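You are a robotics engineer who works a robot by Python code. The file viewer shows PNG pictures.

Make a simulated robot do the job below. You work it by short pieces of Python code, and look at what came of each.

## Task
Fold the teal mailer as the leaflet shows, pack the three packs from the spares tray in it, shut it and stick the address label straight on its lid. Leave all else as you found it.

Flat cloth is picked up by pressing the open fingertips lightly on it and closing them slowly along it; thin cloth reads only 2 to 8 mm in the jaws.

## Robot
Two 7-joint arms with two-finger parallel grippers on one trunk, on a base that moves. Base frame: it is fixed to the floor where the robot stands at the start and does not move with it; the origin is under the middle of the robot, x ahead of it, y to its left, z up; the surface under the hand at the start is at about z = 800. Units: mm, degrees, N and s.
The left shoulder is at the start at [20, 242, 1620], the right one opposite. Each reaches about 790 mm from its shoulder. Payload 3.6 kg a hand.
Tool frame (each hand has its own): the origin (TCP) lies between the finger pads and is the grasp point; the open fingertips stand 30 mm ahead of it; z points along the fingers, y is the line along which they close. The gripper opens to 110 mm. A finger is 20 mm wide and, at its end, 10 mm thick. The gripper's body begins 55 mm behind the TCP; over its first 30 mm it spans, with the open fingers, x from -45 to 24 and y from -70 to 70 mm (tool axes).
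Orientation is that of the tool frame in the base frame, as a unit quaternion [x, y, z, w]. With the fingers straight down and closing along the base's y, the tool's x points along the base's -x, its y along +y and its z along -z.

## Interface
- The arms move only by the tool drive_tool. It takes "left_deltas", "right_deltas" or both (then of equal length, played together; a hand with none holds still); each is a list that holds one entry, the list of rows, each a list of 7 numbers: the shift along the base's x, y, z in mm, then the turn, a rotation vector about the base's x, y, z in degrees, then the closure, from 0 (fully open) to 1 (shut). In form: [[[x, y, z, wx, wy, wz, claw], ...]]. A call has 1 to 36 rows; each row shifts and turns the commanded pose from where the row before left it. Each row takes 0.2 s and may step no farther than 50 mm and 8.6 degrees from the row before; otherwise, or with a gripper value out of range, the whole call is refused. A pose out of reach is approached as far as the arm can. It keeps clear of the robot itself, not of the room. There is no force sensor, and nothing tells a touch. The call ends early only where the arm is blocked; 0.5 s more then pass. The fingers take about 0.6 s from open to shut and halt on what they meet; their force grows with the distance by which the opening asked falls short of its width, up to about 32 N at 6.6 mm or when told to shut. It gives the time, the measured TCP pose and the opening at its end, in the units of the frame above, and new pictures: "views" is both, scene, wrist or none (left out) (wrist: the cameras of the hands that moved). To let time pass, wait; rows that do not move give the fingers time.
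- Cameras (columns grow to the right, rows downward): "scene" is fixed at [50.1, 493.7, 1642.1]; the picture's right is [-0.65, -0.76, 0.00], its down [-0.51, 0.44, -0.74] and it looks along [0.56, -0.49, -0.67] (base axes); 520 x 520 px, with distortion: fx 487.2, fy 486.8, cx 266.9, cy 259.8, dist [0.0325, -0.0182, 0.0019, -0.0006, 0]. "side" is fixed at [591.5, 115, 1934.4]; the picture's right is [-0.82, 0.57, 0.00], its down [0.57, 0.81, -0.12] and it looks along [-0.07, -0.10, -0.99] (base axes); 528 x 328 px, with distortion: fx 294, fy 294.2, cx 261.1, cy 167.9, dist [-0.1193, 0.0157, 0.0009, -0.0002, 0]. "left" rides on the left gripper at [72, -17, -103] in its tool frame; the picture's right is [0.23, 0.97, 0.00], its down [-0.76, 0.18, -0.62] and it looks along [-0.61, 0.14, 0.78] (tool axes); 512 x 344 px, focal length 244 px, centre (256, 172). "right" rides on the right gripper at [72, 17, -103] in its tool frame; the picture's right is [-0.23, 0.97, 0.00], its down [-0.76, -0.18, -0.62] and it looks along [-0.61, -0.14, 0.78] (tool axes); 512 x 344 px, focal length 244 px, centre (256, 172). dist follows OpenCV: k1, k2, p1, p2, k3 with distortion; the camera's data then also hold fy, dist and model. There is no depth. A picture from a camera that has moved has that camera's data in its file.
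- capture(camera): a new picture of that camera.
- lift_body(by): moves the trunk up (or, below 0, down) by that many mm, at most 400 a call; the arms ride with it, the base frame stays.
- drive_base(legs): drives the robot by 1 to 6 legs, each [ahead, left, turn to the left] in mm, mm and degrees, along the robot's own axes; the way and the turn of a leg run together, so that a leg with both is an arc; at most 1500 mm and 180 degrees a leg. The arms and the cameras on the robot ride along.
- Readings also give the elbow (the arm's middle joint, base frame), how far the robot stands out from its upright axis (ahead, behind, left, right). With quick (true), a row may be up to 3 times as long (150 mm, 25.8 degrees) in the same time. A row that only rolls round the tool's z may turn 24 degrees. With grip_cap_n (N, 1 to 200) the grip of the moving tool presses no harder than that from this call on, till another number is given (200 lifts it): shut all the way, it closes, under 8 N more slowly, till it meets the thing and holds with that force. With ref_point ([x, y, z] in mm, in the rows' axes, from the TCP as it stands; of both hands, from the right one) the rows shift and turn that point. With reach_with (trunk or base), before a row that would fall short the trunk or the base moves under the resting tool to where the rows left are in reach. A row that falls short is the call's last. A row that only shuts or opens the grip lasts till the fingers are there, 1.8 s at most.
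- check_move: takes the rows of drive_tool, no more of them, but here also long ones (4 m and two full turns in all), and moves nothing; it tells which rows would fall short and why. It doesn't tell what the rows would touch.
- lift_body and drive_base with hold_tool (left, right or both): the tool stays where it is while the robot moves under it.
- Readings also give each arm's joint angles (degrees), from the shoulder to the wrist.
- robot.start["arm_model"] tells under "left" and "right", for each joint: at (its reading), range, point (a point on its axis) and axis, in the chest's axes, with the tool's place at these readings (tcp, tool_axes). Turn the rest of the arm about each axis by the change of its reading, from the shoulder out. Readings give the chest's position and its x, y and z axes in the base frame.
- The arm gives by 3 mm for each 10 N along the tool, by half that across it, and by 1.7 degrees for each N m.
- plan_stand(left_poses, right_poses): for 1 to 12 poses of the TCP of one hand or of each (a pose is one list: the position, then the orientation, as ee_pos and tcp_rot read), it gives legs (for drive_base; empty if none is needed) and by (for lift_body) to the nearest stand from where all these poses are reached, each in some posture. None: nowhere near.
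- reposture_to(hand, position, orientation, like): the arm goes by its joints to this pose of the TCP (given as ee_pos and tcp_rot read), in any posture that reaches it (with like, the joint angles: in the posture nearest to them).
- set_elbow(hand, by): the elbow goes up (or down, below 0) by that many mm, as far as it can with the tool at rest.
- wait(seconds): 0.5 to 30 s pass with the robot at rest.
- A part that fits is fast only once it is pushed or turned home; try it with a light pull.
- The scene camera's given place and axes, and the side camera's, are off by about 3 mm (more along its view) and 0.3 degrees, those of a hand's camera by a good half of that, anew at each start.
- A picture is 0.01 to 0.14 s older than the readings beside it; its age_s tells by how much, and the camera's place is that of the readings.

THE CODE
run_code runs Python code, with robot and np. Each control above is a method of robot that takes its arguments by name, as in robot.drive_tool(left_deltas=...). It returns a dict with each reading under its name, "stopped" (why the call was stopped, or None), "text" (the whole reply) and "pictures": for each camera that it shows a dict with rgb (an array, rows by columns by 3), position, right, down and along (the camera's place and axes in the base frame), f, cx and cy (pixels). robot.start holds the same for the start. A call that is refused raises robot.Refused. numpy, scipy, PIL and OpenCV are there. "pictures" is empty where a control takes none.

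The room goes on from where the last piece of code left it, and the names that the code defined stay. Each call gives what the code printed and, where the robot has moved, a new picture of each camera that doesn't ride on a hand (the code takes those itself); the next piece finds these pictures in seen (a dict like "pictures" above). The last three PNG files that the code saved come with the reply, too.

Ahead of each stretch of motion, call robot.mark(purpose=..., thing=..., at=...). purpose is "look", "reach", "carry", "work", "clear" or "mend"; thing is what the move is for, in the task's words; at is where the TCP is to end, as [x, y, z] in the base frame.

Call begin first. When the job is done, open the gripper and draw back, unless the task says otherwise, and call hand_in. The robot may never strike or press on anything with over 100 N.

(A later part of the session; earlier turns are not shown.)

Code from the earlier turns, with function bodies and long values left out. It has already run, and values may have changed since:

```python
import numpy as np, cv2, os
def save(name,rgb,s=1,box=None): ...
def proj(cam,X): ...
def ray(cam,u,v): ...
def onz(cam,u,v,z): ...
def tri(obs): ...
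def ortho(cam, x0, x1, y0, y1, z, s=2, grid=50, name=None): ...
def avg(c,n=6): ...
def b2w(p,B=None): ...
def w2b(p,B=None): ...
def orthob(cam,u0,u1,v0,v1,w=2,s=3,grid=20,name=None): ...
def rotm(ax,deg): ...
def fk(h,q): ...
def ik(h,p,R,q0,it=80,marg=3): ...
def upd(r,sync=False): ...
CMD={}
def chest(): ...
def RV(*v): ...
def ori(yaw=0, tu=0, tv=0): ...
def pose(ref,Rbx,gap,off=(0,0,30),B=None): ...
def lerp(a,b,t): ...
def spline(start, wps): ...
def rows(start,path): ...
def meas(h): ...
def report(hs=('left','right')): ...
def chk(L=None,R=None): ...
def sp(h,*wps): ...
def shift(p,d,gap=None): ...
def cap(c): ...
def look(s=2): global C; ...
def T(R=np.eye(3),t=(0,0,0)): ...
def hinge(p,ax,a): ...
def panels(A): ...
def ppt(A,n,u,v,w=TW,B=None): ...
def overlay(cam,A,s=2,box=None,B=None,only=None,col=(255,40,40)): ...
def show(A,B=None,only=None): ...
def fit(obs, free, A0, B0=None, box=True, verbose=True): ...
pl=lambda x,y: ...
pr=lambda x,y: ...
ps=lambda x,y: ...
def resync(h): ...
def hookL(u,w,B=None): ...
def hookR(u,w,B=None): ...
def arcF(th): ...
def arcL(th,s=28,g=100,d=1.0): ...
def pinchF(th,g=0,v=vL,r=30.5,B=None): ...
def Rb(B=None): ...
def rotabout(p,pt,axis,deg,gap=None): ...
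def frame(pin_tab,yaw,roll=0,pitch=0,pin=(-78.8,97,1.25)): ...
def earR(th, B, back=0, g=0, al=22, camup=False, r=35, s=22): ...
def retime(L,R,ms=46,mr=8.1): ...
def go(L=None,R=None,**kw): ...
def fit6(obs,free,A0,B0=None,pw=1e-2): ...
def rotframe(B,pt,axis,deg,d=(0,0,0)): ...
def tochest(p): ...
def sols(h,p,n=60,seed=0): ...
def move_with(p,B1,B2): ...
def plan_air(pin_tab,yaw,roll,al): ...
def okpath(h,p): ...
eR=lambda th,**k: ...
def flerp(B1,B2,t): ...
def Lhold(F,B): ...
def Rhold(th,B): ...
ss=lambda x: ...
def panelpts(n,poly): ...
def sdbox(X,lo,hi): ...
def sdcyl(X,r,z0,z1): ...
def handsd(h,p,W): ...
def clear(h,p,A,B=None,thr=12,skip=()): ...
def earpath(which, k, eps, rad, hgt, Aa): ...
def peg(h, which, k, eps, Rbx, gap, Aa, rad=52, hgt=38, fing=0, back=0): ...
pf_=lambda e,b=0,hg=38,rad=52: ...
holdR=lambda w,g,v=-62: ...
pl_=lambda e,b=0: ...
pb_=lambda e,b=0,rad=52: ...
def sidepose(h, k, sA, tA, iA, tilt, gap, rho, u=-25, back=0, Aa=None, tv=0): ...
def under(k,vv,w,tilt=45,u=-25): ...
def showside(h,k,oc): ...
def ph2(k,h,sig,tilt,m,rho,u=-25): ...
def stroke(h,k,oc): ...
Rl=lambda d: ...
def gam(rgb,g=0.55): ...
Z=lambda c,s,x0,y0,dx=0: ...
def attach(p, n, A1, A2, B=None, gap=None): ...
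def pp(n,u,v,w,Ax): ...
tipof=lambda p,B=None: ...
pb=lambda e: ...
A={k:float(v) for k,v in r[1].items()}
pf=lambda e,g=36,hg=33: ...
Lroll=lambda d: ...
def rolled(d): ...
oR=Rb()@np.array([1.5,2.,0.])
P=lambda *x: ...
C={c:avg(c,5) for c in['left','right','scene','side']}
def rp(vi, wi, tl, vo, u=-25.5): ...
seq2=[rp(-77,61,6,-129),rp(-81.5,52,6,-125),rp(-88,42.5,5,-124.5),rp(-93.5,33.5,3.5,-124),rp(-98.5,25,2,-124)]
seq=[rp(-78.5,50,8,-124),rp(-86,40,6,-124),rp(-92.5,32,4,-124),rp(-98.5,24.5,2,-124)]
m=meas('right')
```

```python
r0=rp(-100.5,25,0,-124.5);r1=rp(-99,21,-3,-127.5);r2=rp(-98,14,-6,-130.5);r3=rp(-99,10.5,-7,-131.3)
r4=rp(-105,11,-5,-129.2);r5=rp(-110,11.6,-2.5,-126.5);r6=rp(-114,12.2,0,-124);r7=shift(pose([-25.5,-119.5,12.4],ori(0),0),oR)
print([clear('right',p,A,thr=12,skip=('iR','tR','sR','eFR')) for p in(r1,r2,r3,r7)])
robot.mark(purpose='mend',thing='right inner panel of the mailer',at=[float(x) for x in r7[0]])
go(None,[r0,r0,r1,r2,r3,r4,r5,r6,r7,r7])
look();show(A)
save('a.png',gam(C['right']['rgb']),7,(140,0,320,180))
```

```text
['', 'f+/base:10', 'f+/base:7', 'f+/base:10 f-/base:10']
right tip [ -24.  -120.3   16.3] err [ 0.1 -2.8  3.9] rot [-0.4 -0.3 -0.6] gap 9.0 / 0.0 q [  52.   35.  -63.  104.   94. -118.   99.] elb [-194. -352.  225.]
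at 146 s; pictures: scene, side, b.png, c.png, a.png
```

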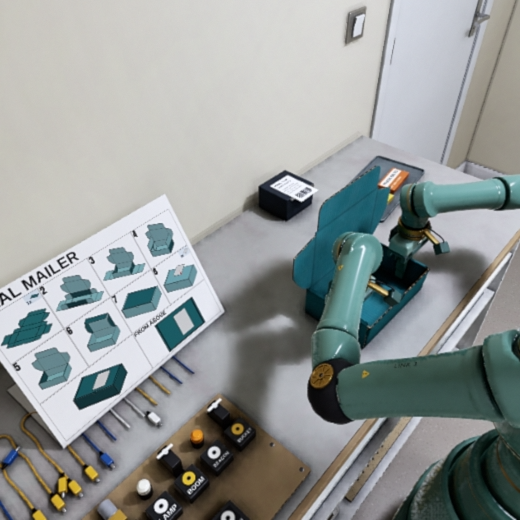

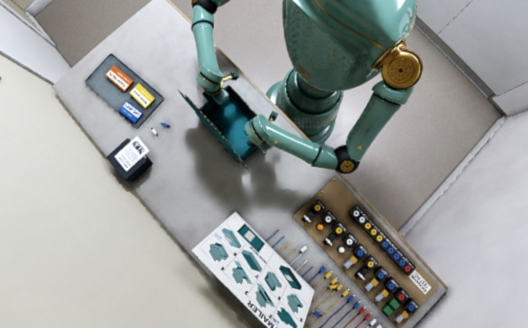

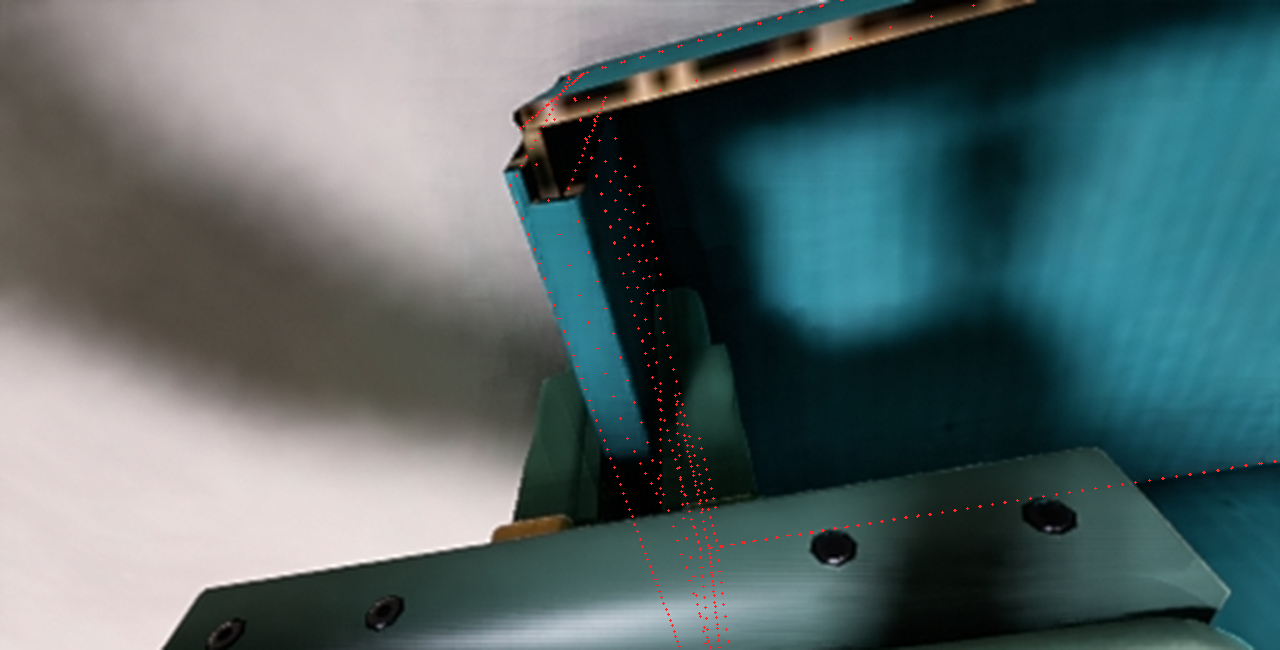

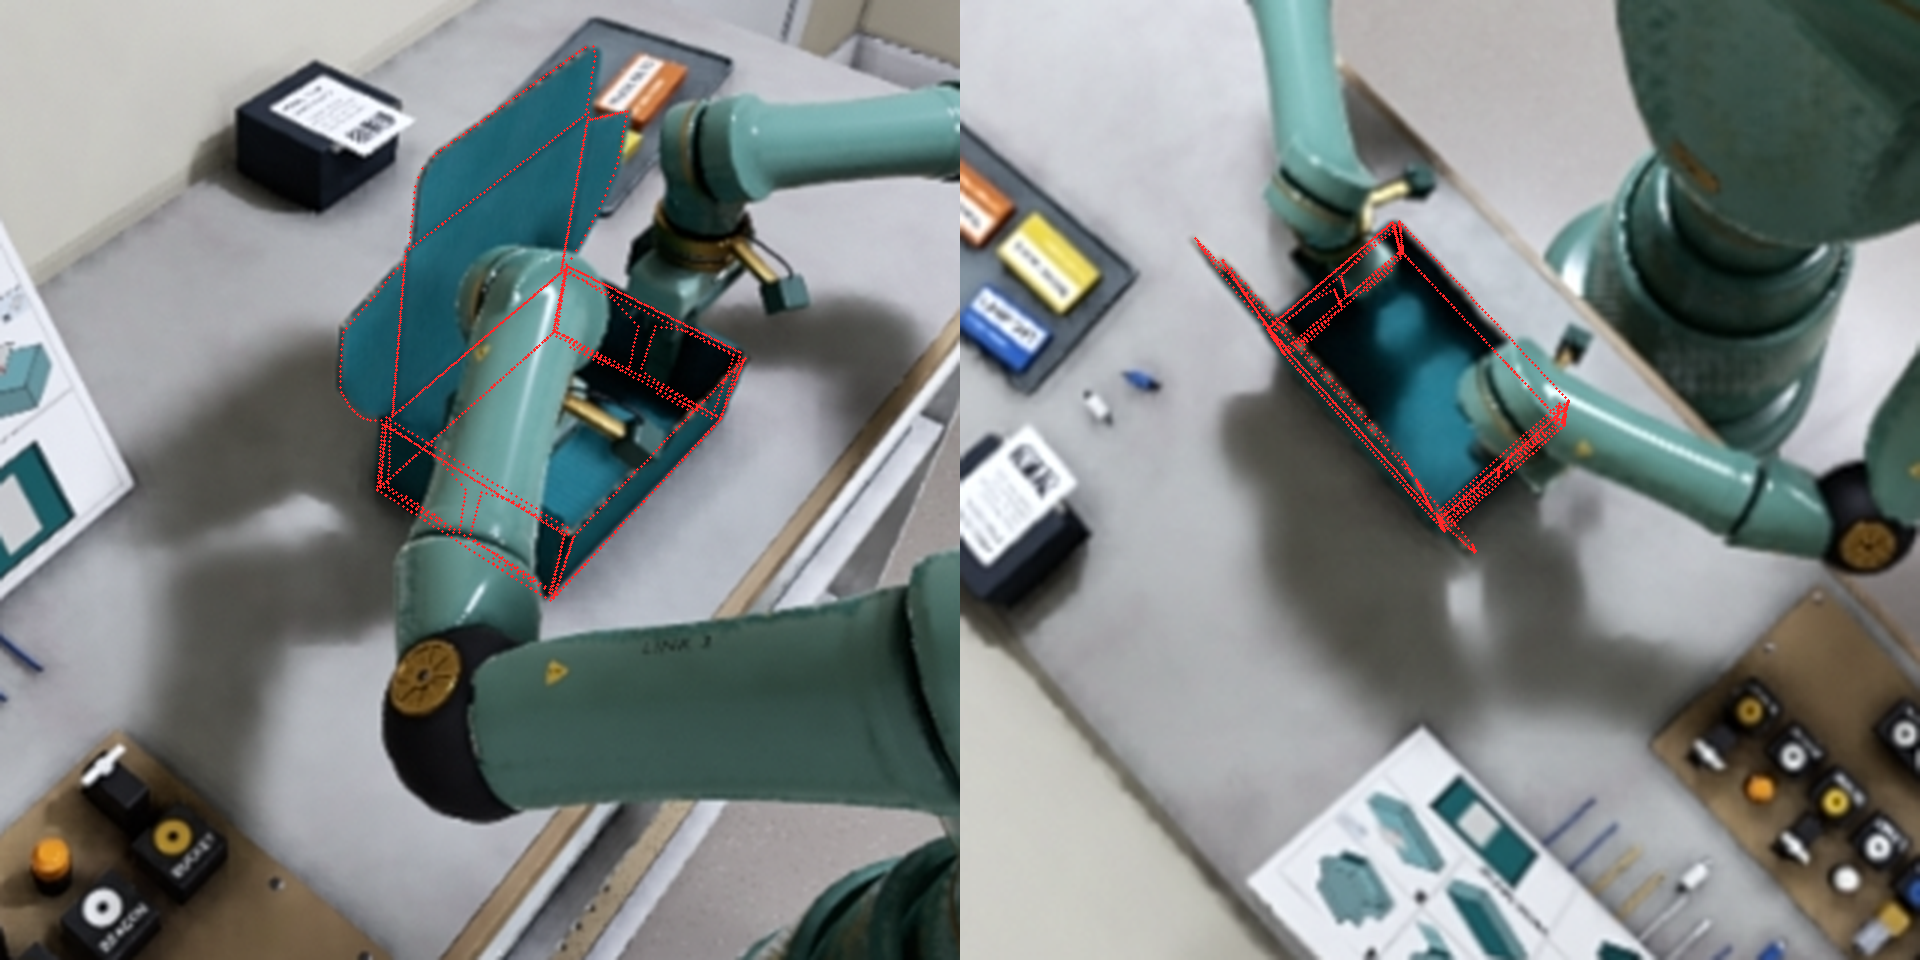

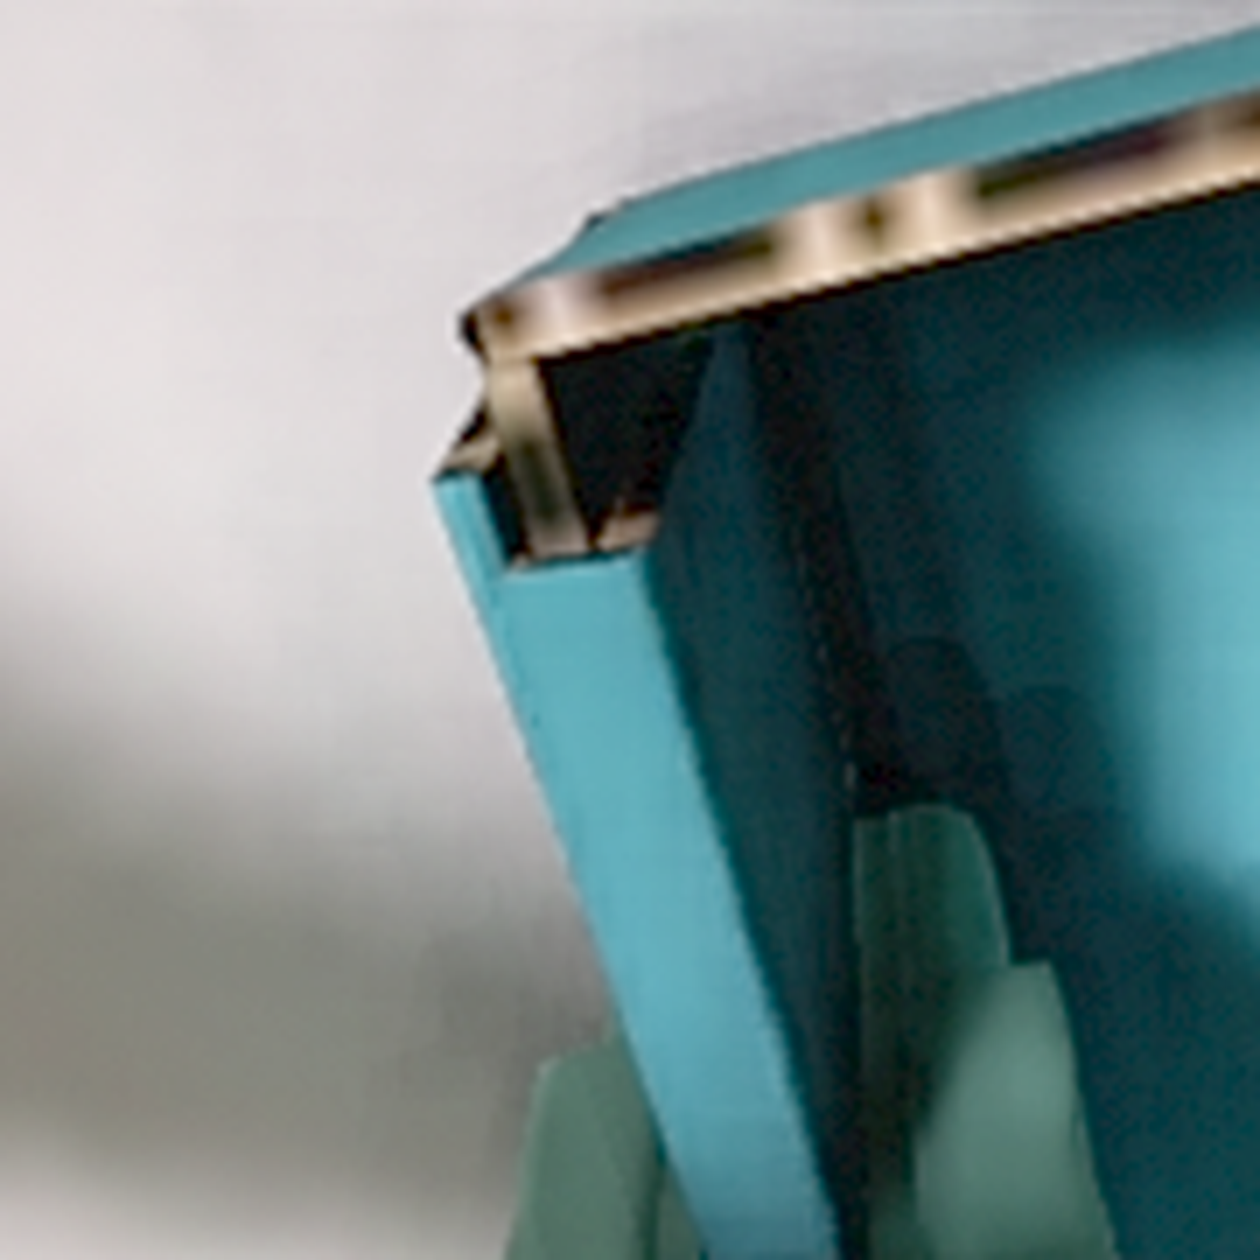

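```python
L0=CMD['left'];R0c=CMD['right']
l1=shift(L0,[0,0,3],22);r1=shift(R0c,[0,0,3],22)
robot.mark(purpose='clear',thing='side walls of the mailer',at=[float(x) for x in shift(r1,[0,0,20])[0]])
go([l1,shift(l1,[0,0,1],26),shift(l1,[0,0,10],28),shift(l1,[0,0,20],28)],[r1,shift(r1,[0,0,1],26),shift(r1,[0,0,10],28),shift(r1,[0,0,22],28)])
C={c:avg(c,4) for c in['left','right','scene','side']}
show(A)
save('a.png',gam(C['left']['rgb']),7,(190,0,370,180))
save('b.png',gam(C['right']['rgb']),7,(140,0,320,180))
```

```text
left tip [-27.2 119.9  38.9] err [-0.7 -0.8 -0.9] rot [-0.3  0.  -0.2] gap 27.8 / 28.0 q [  58.   21.  -68.   99.   98. -124.  109.] elb [-160.  376.  225.]
right tip [ -26.1 -119.4   37.8] err [-2.  -1.8  0.4] rot [-0.5 -0.3 -0.6] gap 27.3 / 28.0 q [  55.   36.  -64.  106.   98. -121.  103.] elb [-189. -357.  237.]
at 148 s; pictures: scene, side, c.png, a.png, b.png
```

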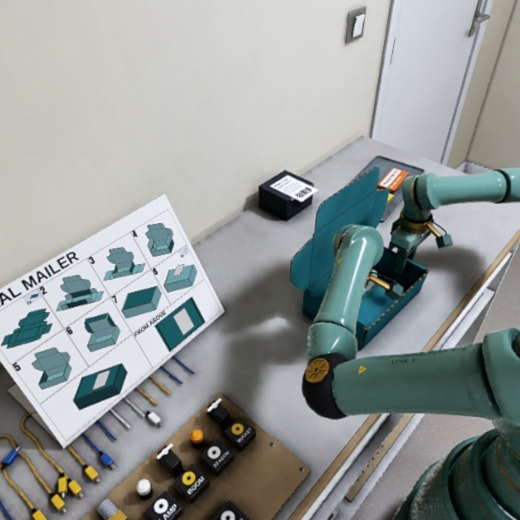

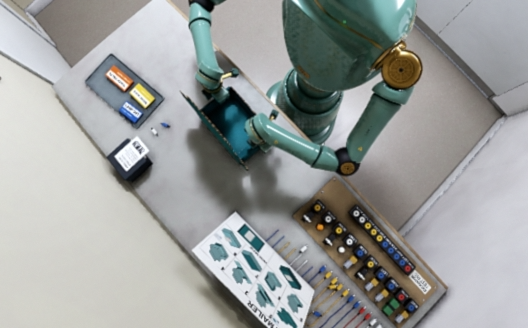

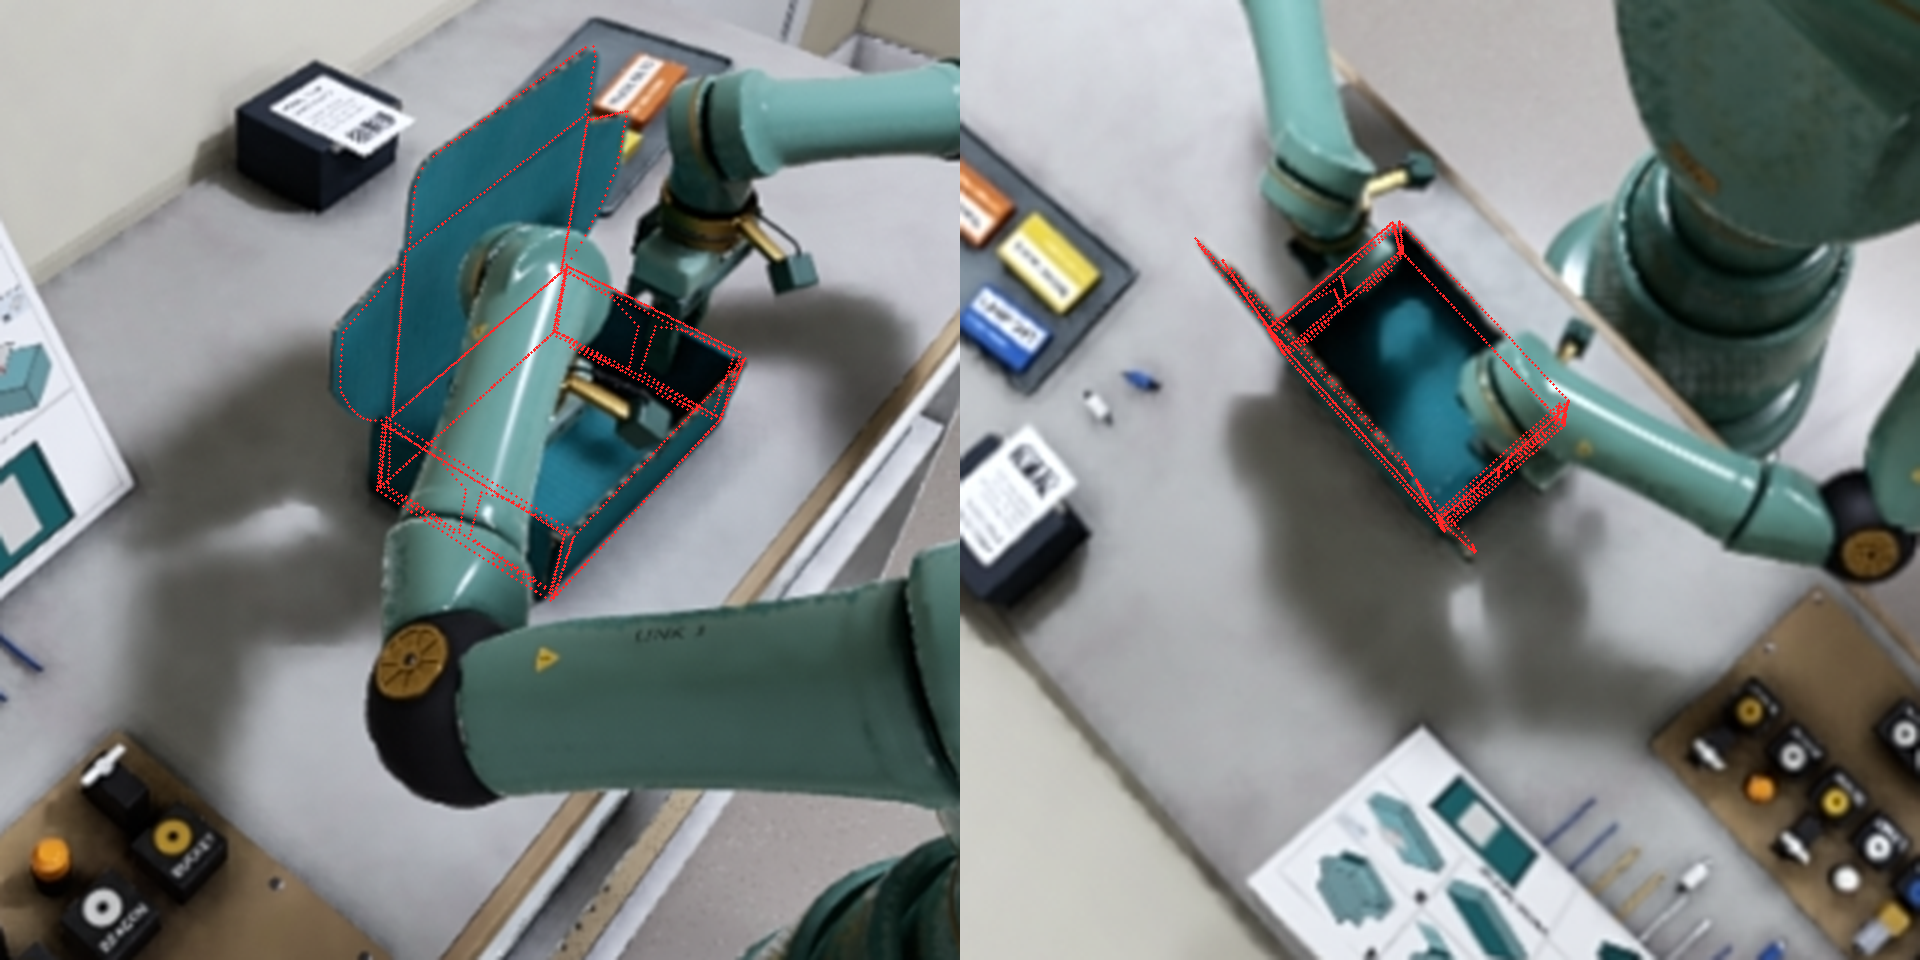

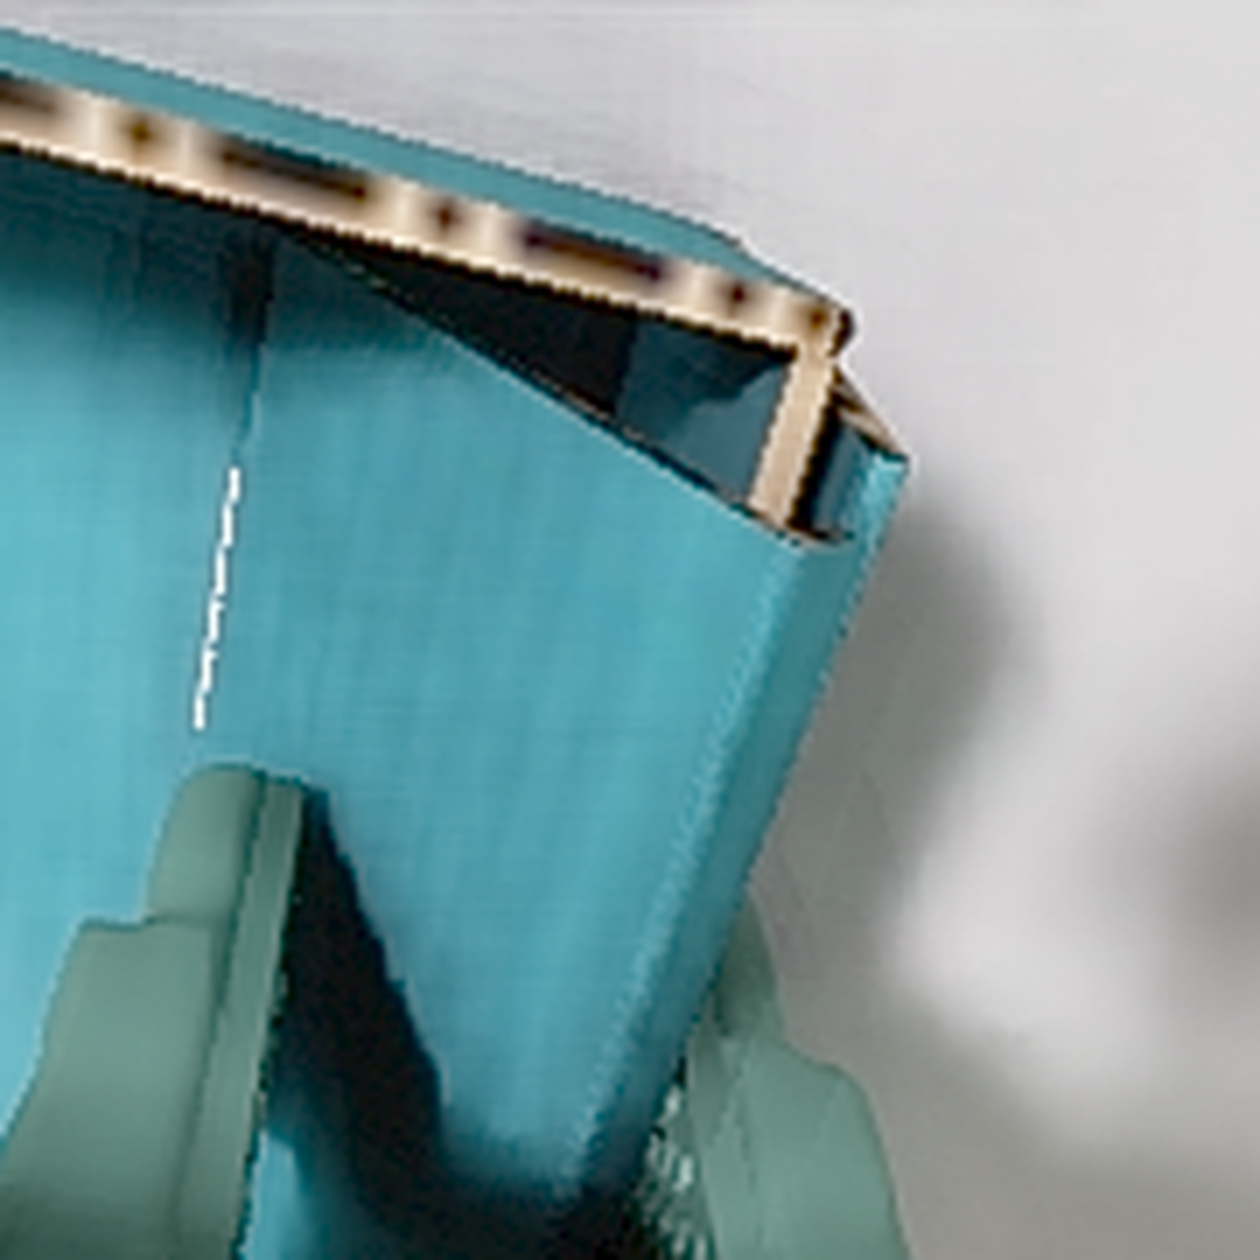

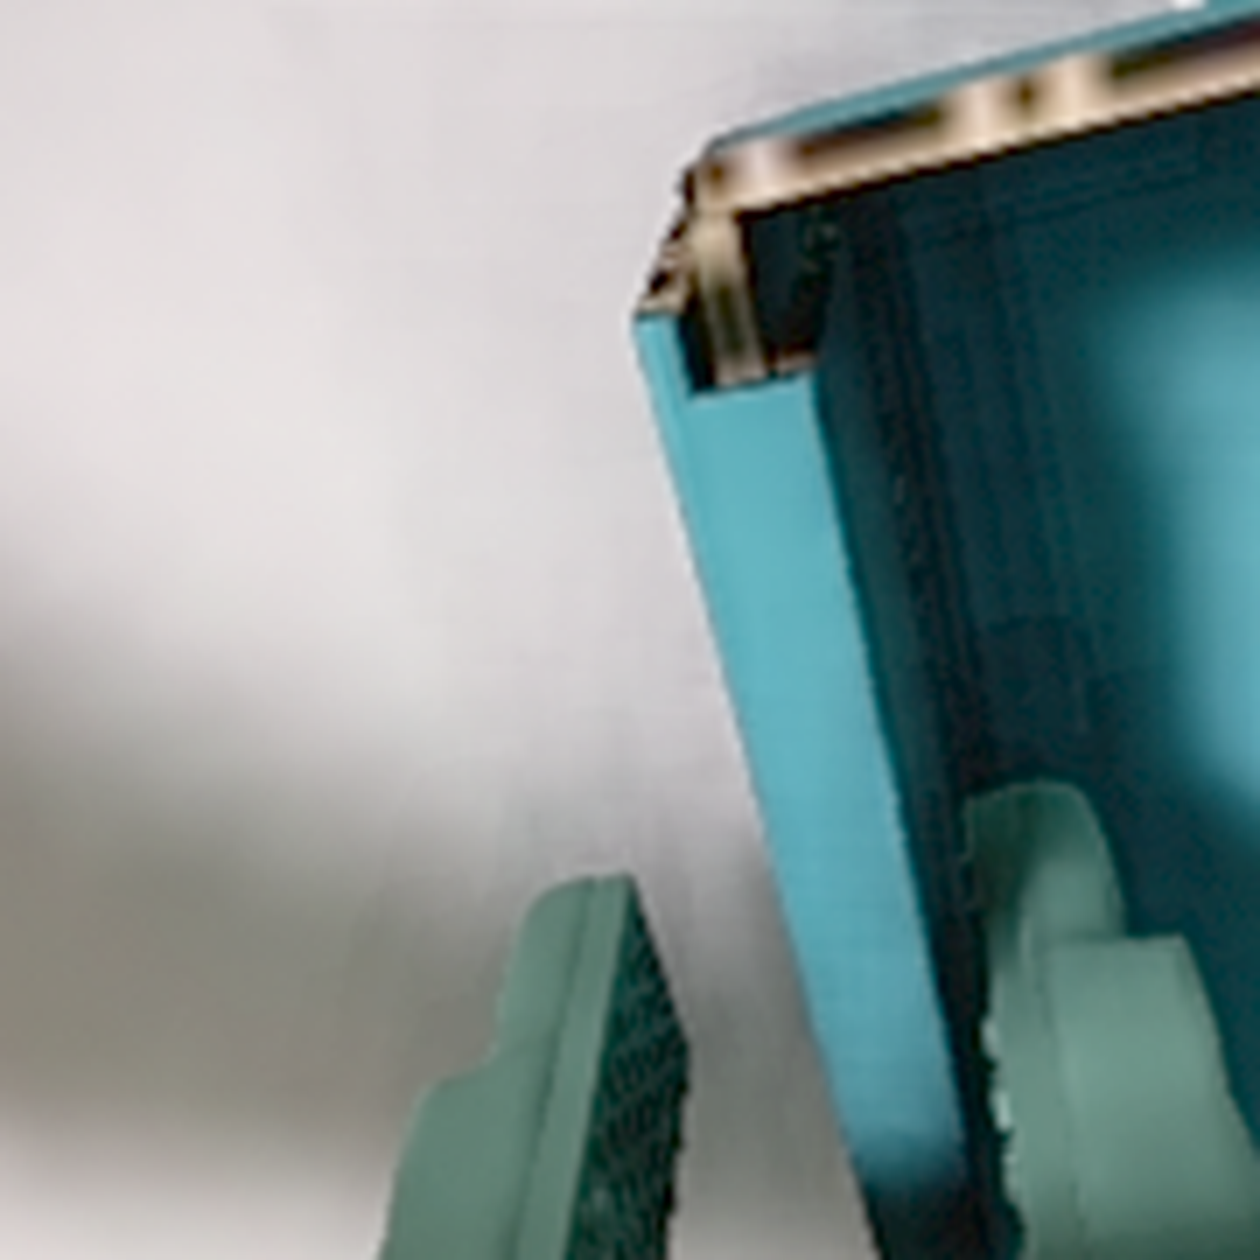

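```python
za=Z('left',7,190,0);zb=Z('right',7,140,0)
obs=[(*za(820,315),'F',-151.3,119.3,1.25),(*za(890,455),'sL',-78.5,195,1.25),(*za(735,240),'sL',-78.5,122.7,0),(*za(795,545),'iL',-76.5,201.7,0),
(*zb(712,172),'F',-151.3,-119.3,1.25),(*zb(660,315),'sR',-78.5,-195,1.25),(*zb(812,372),'tR',-76.5,-201.7,0),(*ps(331,340),'wL',277,176),(*ps(627,115),'wR',277,-176),(*ps(540,600),'sL',-78.5,122.7,0),(*ps(368,487),'sL',78.5,122.7,0),(*za(235,467),'iL',-58,274,0),(*za(198,727),'iL',-26,274,0)]
r=fit(obs,['F','B','sL','tL','iL','sR'],{**A,'tL':50,'iL':100})
# where the gripper's cover plate edge lies in the tool frame (x=24)
m=meas('left');cam=C['left']
for px in[(620,511),(400,478),(900,552)]:
    c,p=pl(*px);d=cam['along']+cam['right']*(p[0]-cam['cx'])/cam['f']+cam['down']*(p[1]-cam['cy'])/cam['f']
    o=(cam['position']-m[0])@m[1];d=d@m[1];print(np.round(o+d*(24-o[0])/d[0],1))
```

```text
box in table frame [-17.1 -42.2] yaw -1.76 {'F': np.float64(84.7), 'B': np.float64(90.6), 'sL': np.float64(88.1), 'tL': np.float64(40.4), 'iL': np.float64(113.3), 'sR': np.float64(90.0)} res mm [[0.4, 0.4], [-0.4, 1.6], [-1.4, 0.3], [0.1, -0.8], [-0.7, -0.1], [0.5, 1.3], [-0.5, -0.9], [1.5, -3.0], [-0.3, 0.4], [-0.9, 5.0], [0.3, 4.9], [0.5, -3.8], [-0.4, 3.5]]
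[ 24.   -7.5 -58.8]
[ 24.  -30.4 -59.1]
[ 24.   25.7 -58.1]
at 148 s; pictures: none, as the robot has not moved
```

```python
BOX=r[0];A={k:float(v) for k,v in r[1].items()}
oL=Rb()@np.array([0.,0.5,0.8]);oR=Rb()@np.array([1.5,2.,0.])
def lp(vi,wi,vo,pt,u):
    g=vo-vi;return shift(pose([u,vi,wi],ori(0,tv=pt),g,off=(0,-g/2,30)),oL)
print(tipof(CMD['left']),tipof(CMD['right']))
cr=tipof(CMD['right'])
Rh=shift(pose([cr[0]-1.5,-119.6,36],ori(0),0),oR)
seq=[lp(100,35,124.5,-7,-24),lp(102,30,124.3,-15,-15),lp(106,26,124.2,-23,-5),lp(110,24,124.1,-29,3),lp(113,23,124,-32,6),lp(115,22,124,-32,6),lp(115,22,124,-32,6)]
for p in seq: print(tipof(p),clear('left',p,A,thr=14,skip=('iL','tL','sL','eFL','eBL')))
chk(seq)
robot.mark(purpose='mend',thing='left inner panel of the mailer',at=[float(x) for x in seq[-1][0]])
go(None,[shift(Rh,[0,0,1],14),Rh,shift(Rh,[0,0,-2.5])])
go(seq)
A.update(sL=90,tL=65,iL=115)
look();show(A)
```

```text
[-28.9 112.7  39.8] [ -22.5 -125.4   37.4]
[-24.1 112.7  35.8] 
[-15.1 113.6  30.8] 
[ -5.1 115.6  26.8] 
[  2.9 117.5  24.8] 
[  5.9 119.   23.8] 
[  5.9 120.   22.8] 
[  5.9 120.   22.8] 
left 7 max step 8.3 8.0
every row is in reach
right tip [ -23.7 -119.2   37.9] err [-1.1 -1.5  4.4] rot [-0.4 -0.2 -0.6] gap 8.8 / 0.0 q [  55.   35.  -64.  106.   98. -121.  104.] elb [-179. -362.  236.]
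left tip [  6.7 118.8  23.6] err [ 0.6 -0.8  0.8] rot [-0.6 -0.3 -0.5] gap 9.9 / 9.0 q [  47.   26.  -72.  112.   49. -106.  105.] elb [-218.  390.  188.]
at 151 s; pictures: scene, side, a.png, b.png, c.png
```

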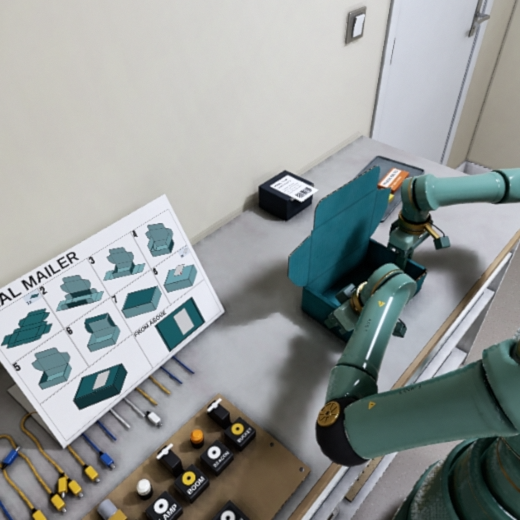

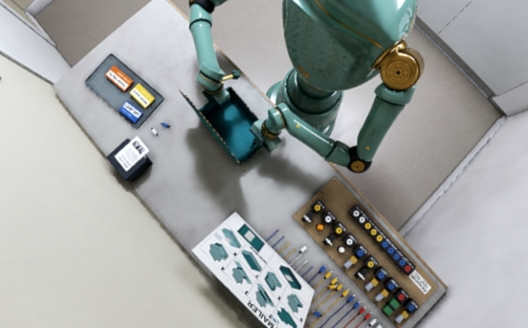

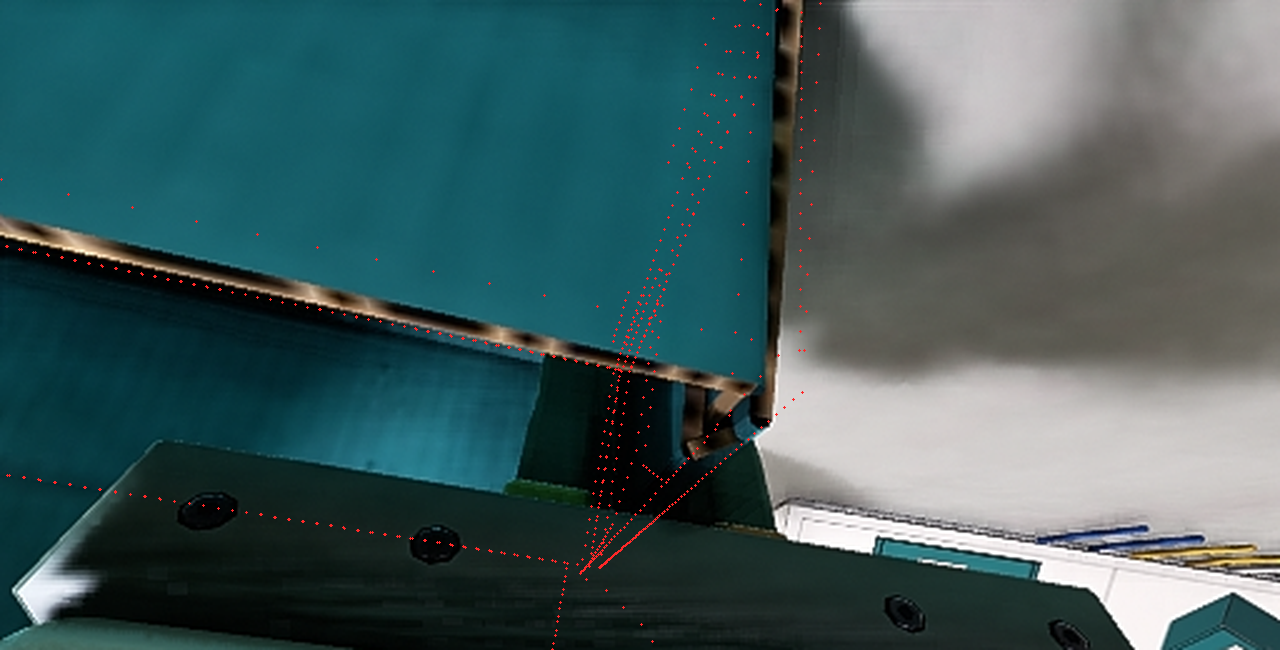

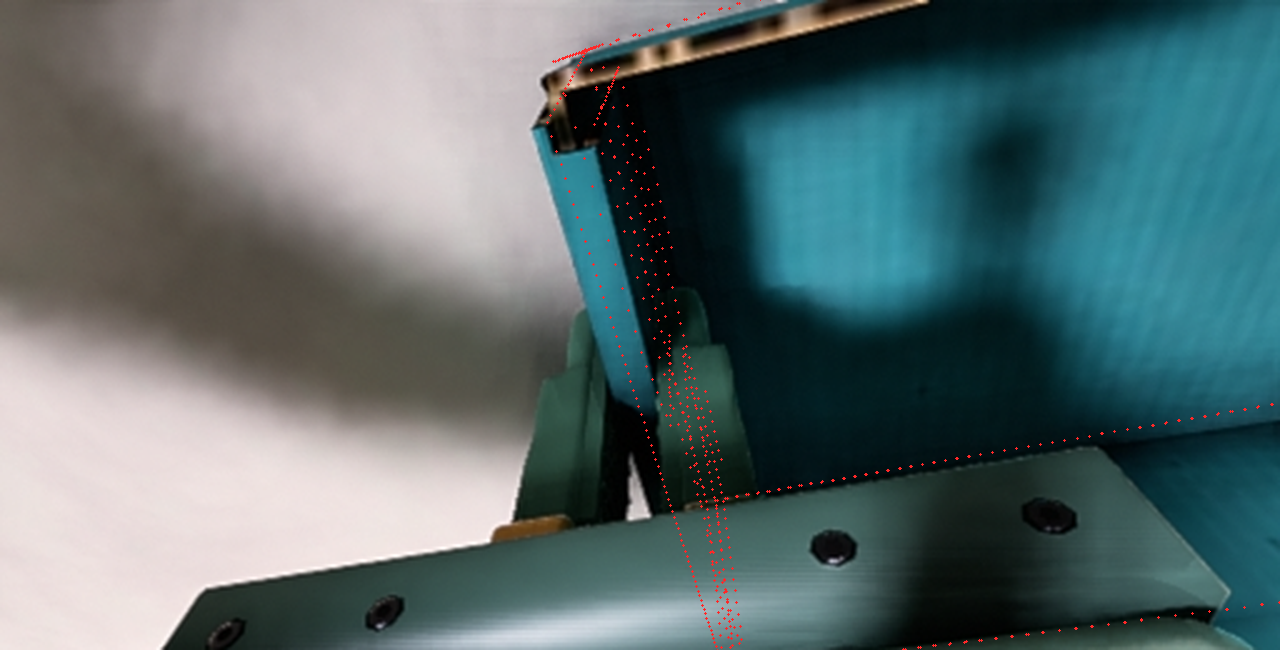

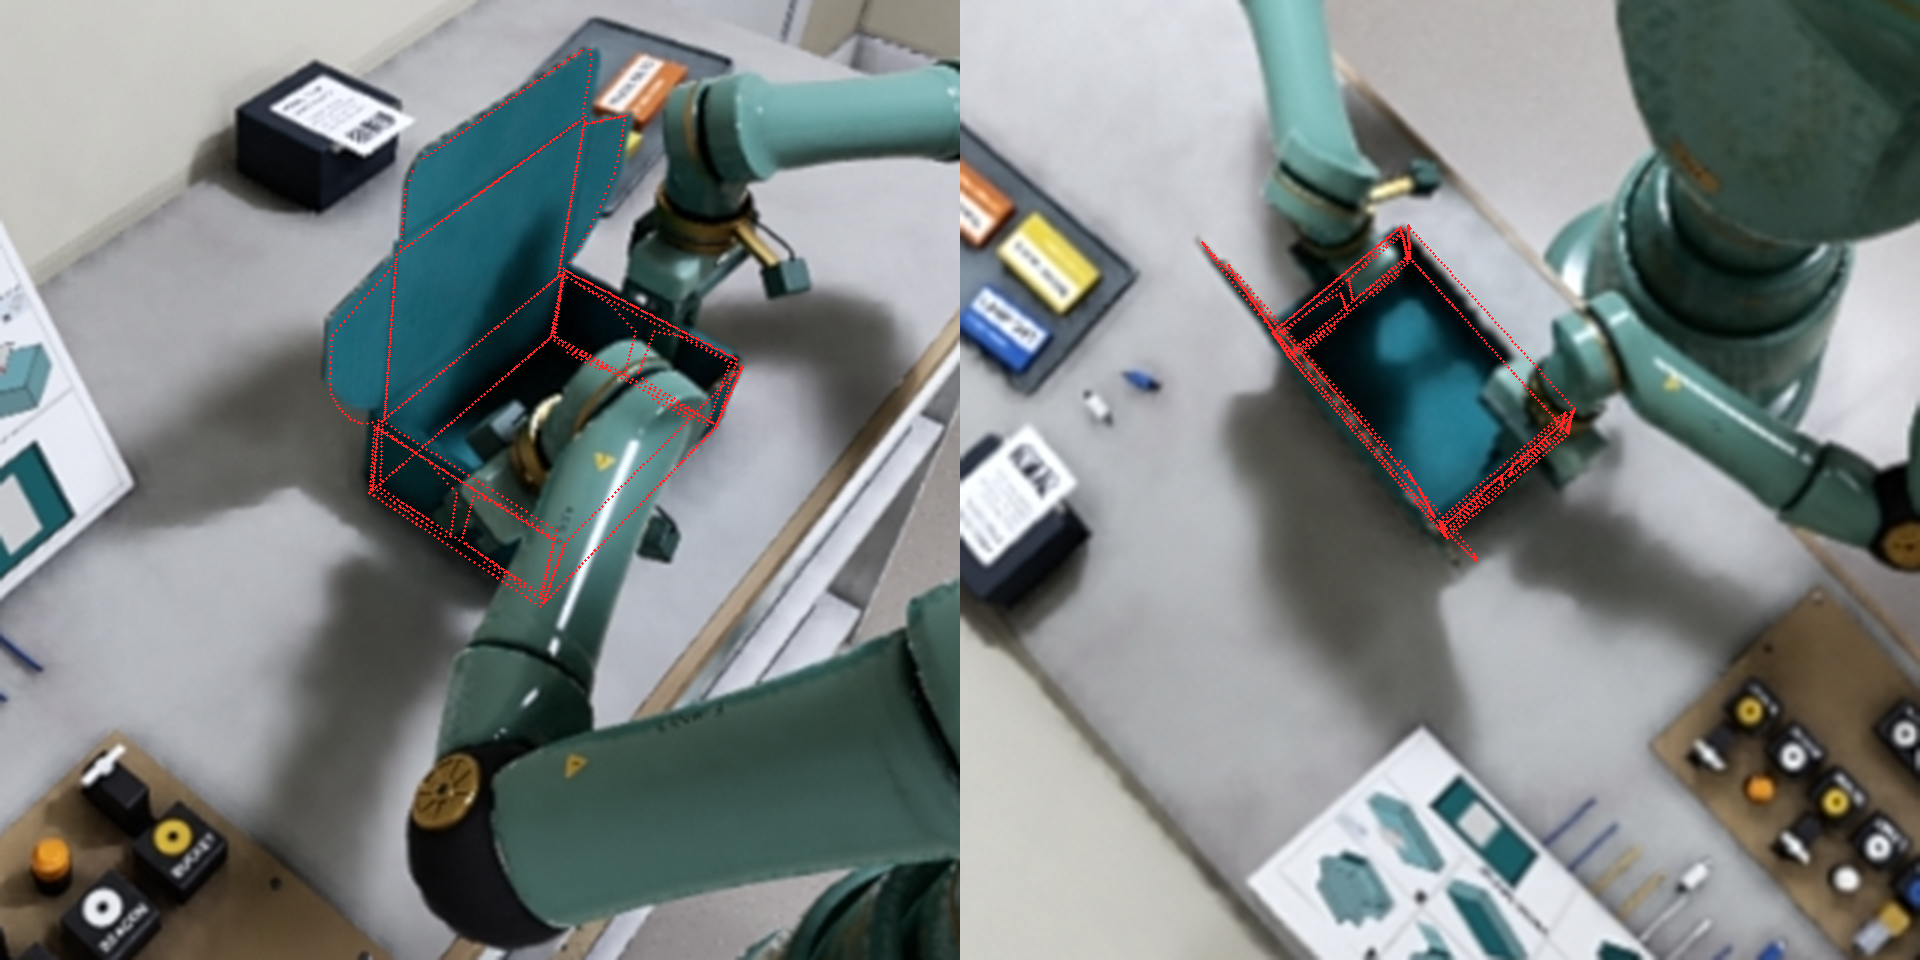

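```python
c=CMD['left']
d=lambda z,g=7.3:shift(c,Rb()@[0.5,0,-z],g)
robot.mark(purpose='work',thing='left side wall of the mailer, pressing its tabs home',at=[float(x) for x in d(16)[0]])
go([d(1),d(3),d(6),d(9),d(12),d(14.5),d(16)])
C={c_:avg(c_,4) for c_ in['left','right','scene','side']}
show(A)
save('b.png',gam(C['left']['rgb']),9,(220,100,350,230))
```

```text
left tip [  7.4 117.9  19.4] err [ 0.7 -1.8 12.5] rot [-0.4 -0.6 -0.8] gap 9.2 / 7.3 q [  46.   26.  -72.  111.   48. -104.  104.] elb [-217.  391.  188.]
at 153 s; pictures: scene, side, a.png, c.png, b.png
```

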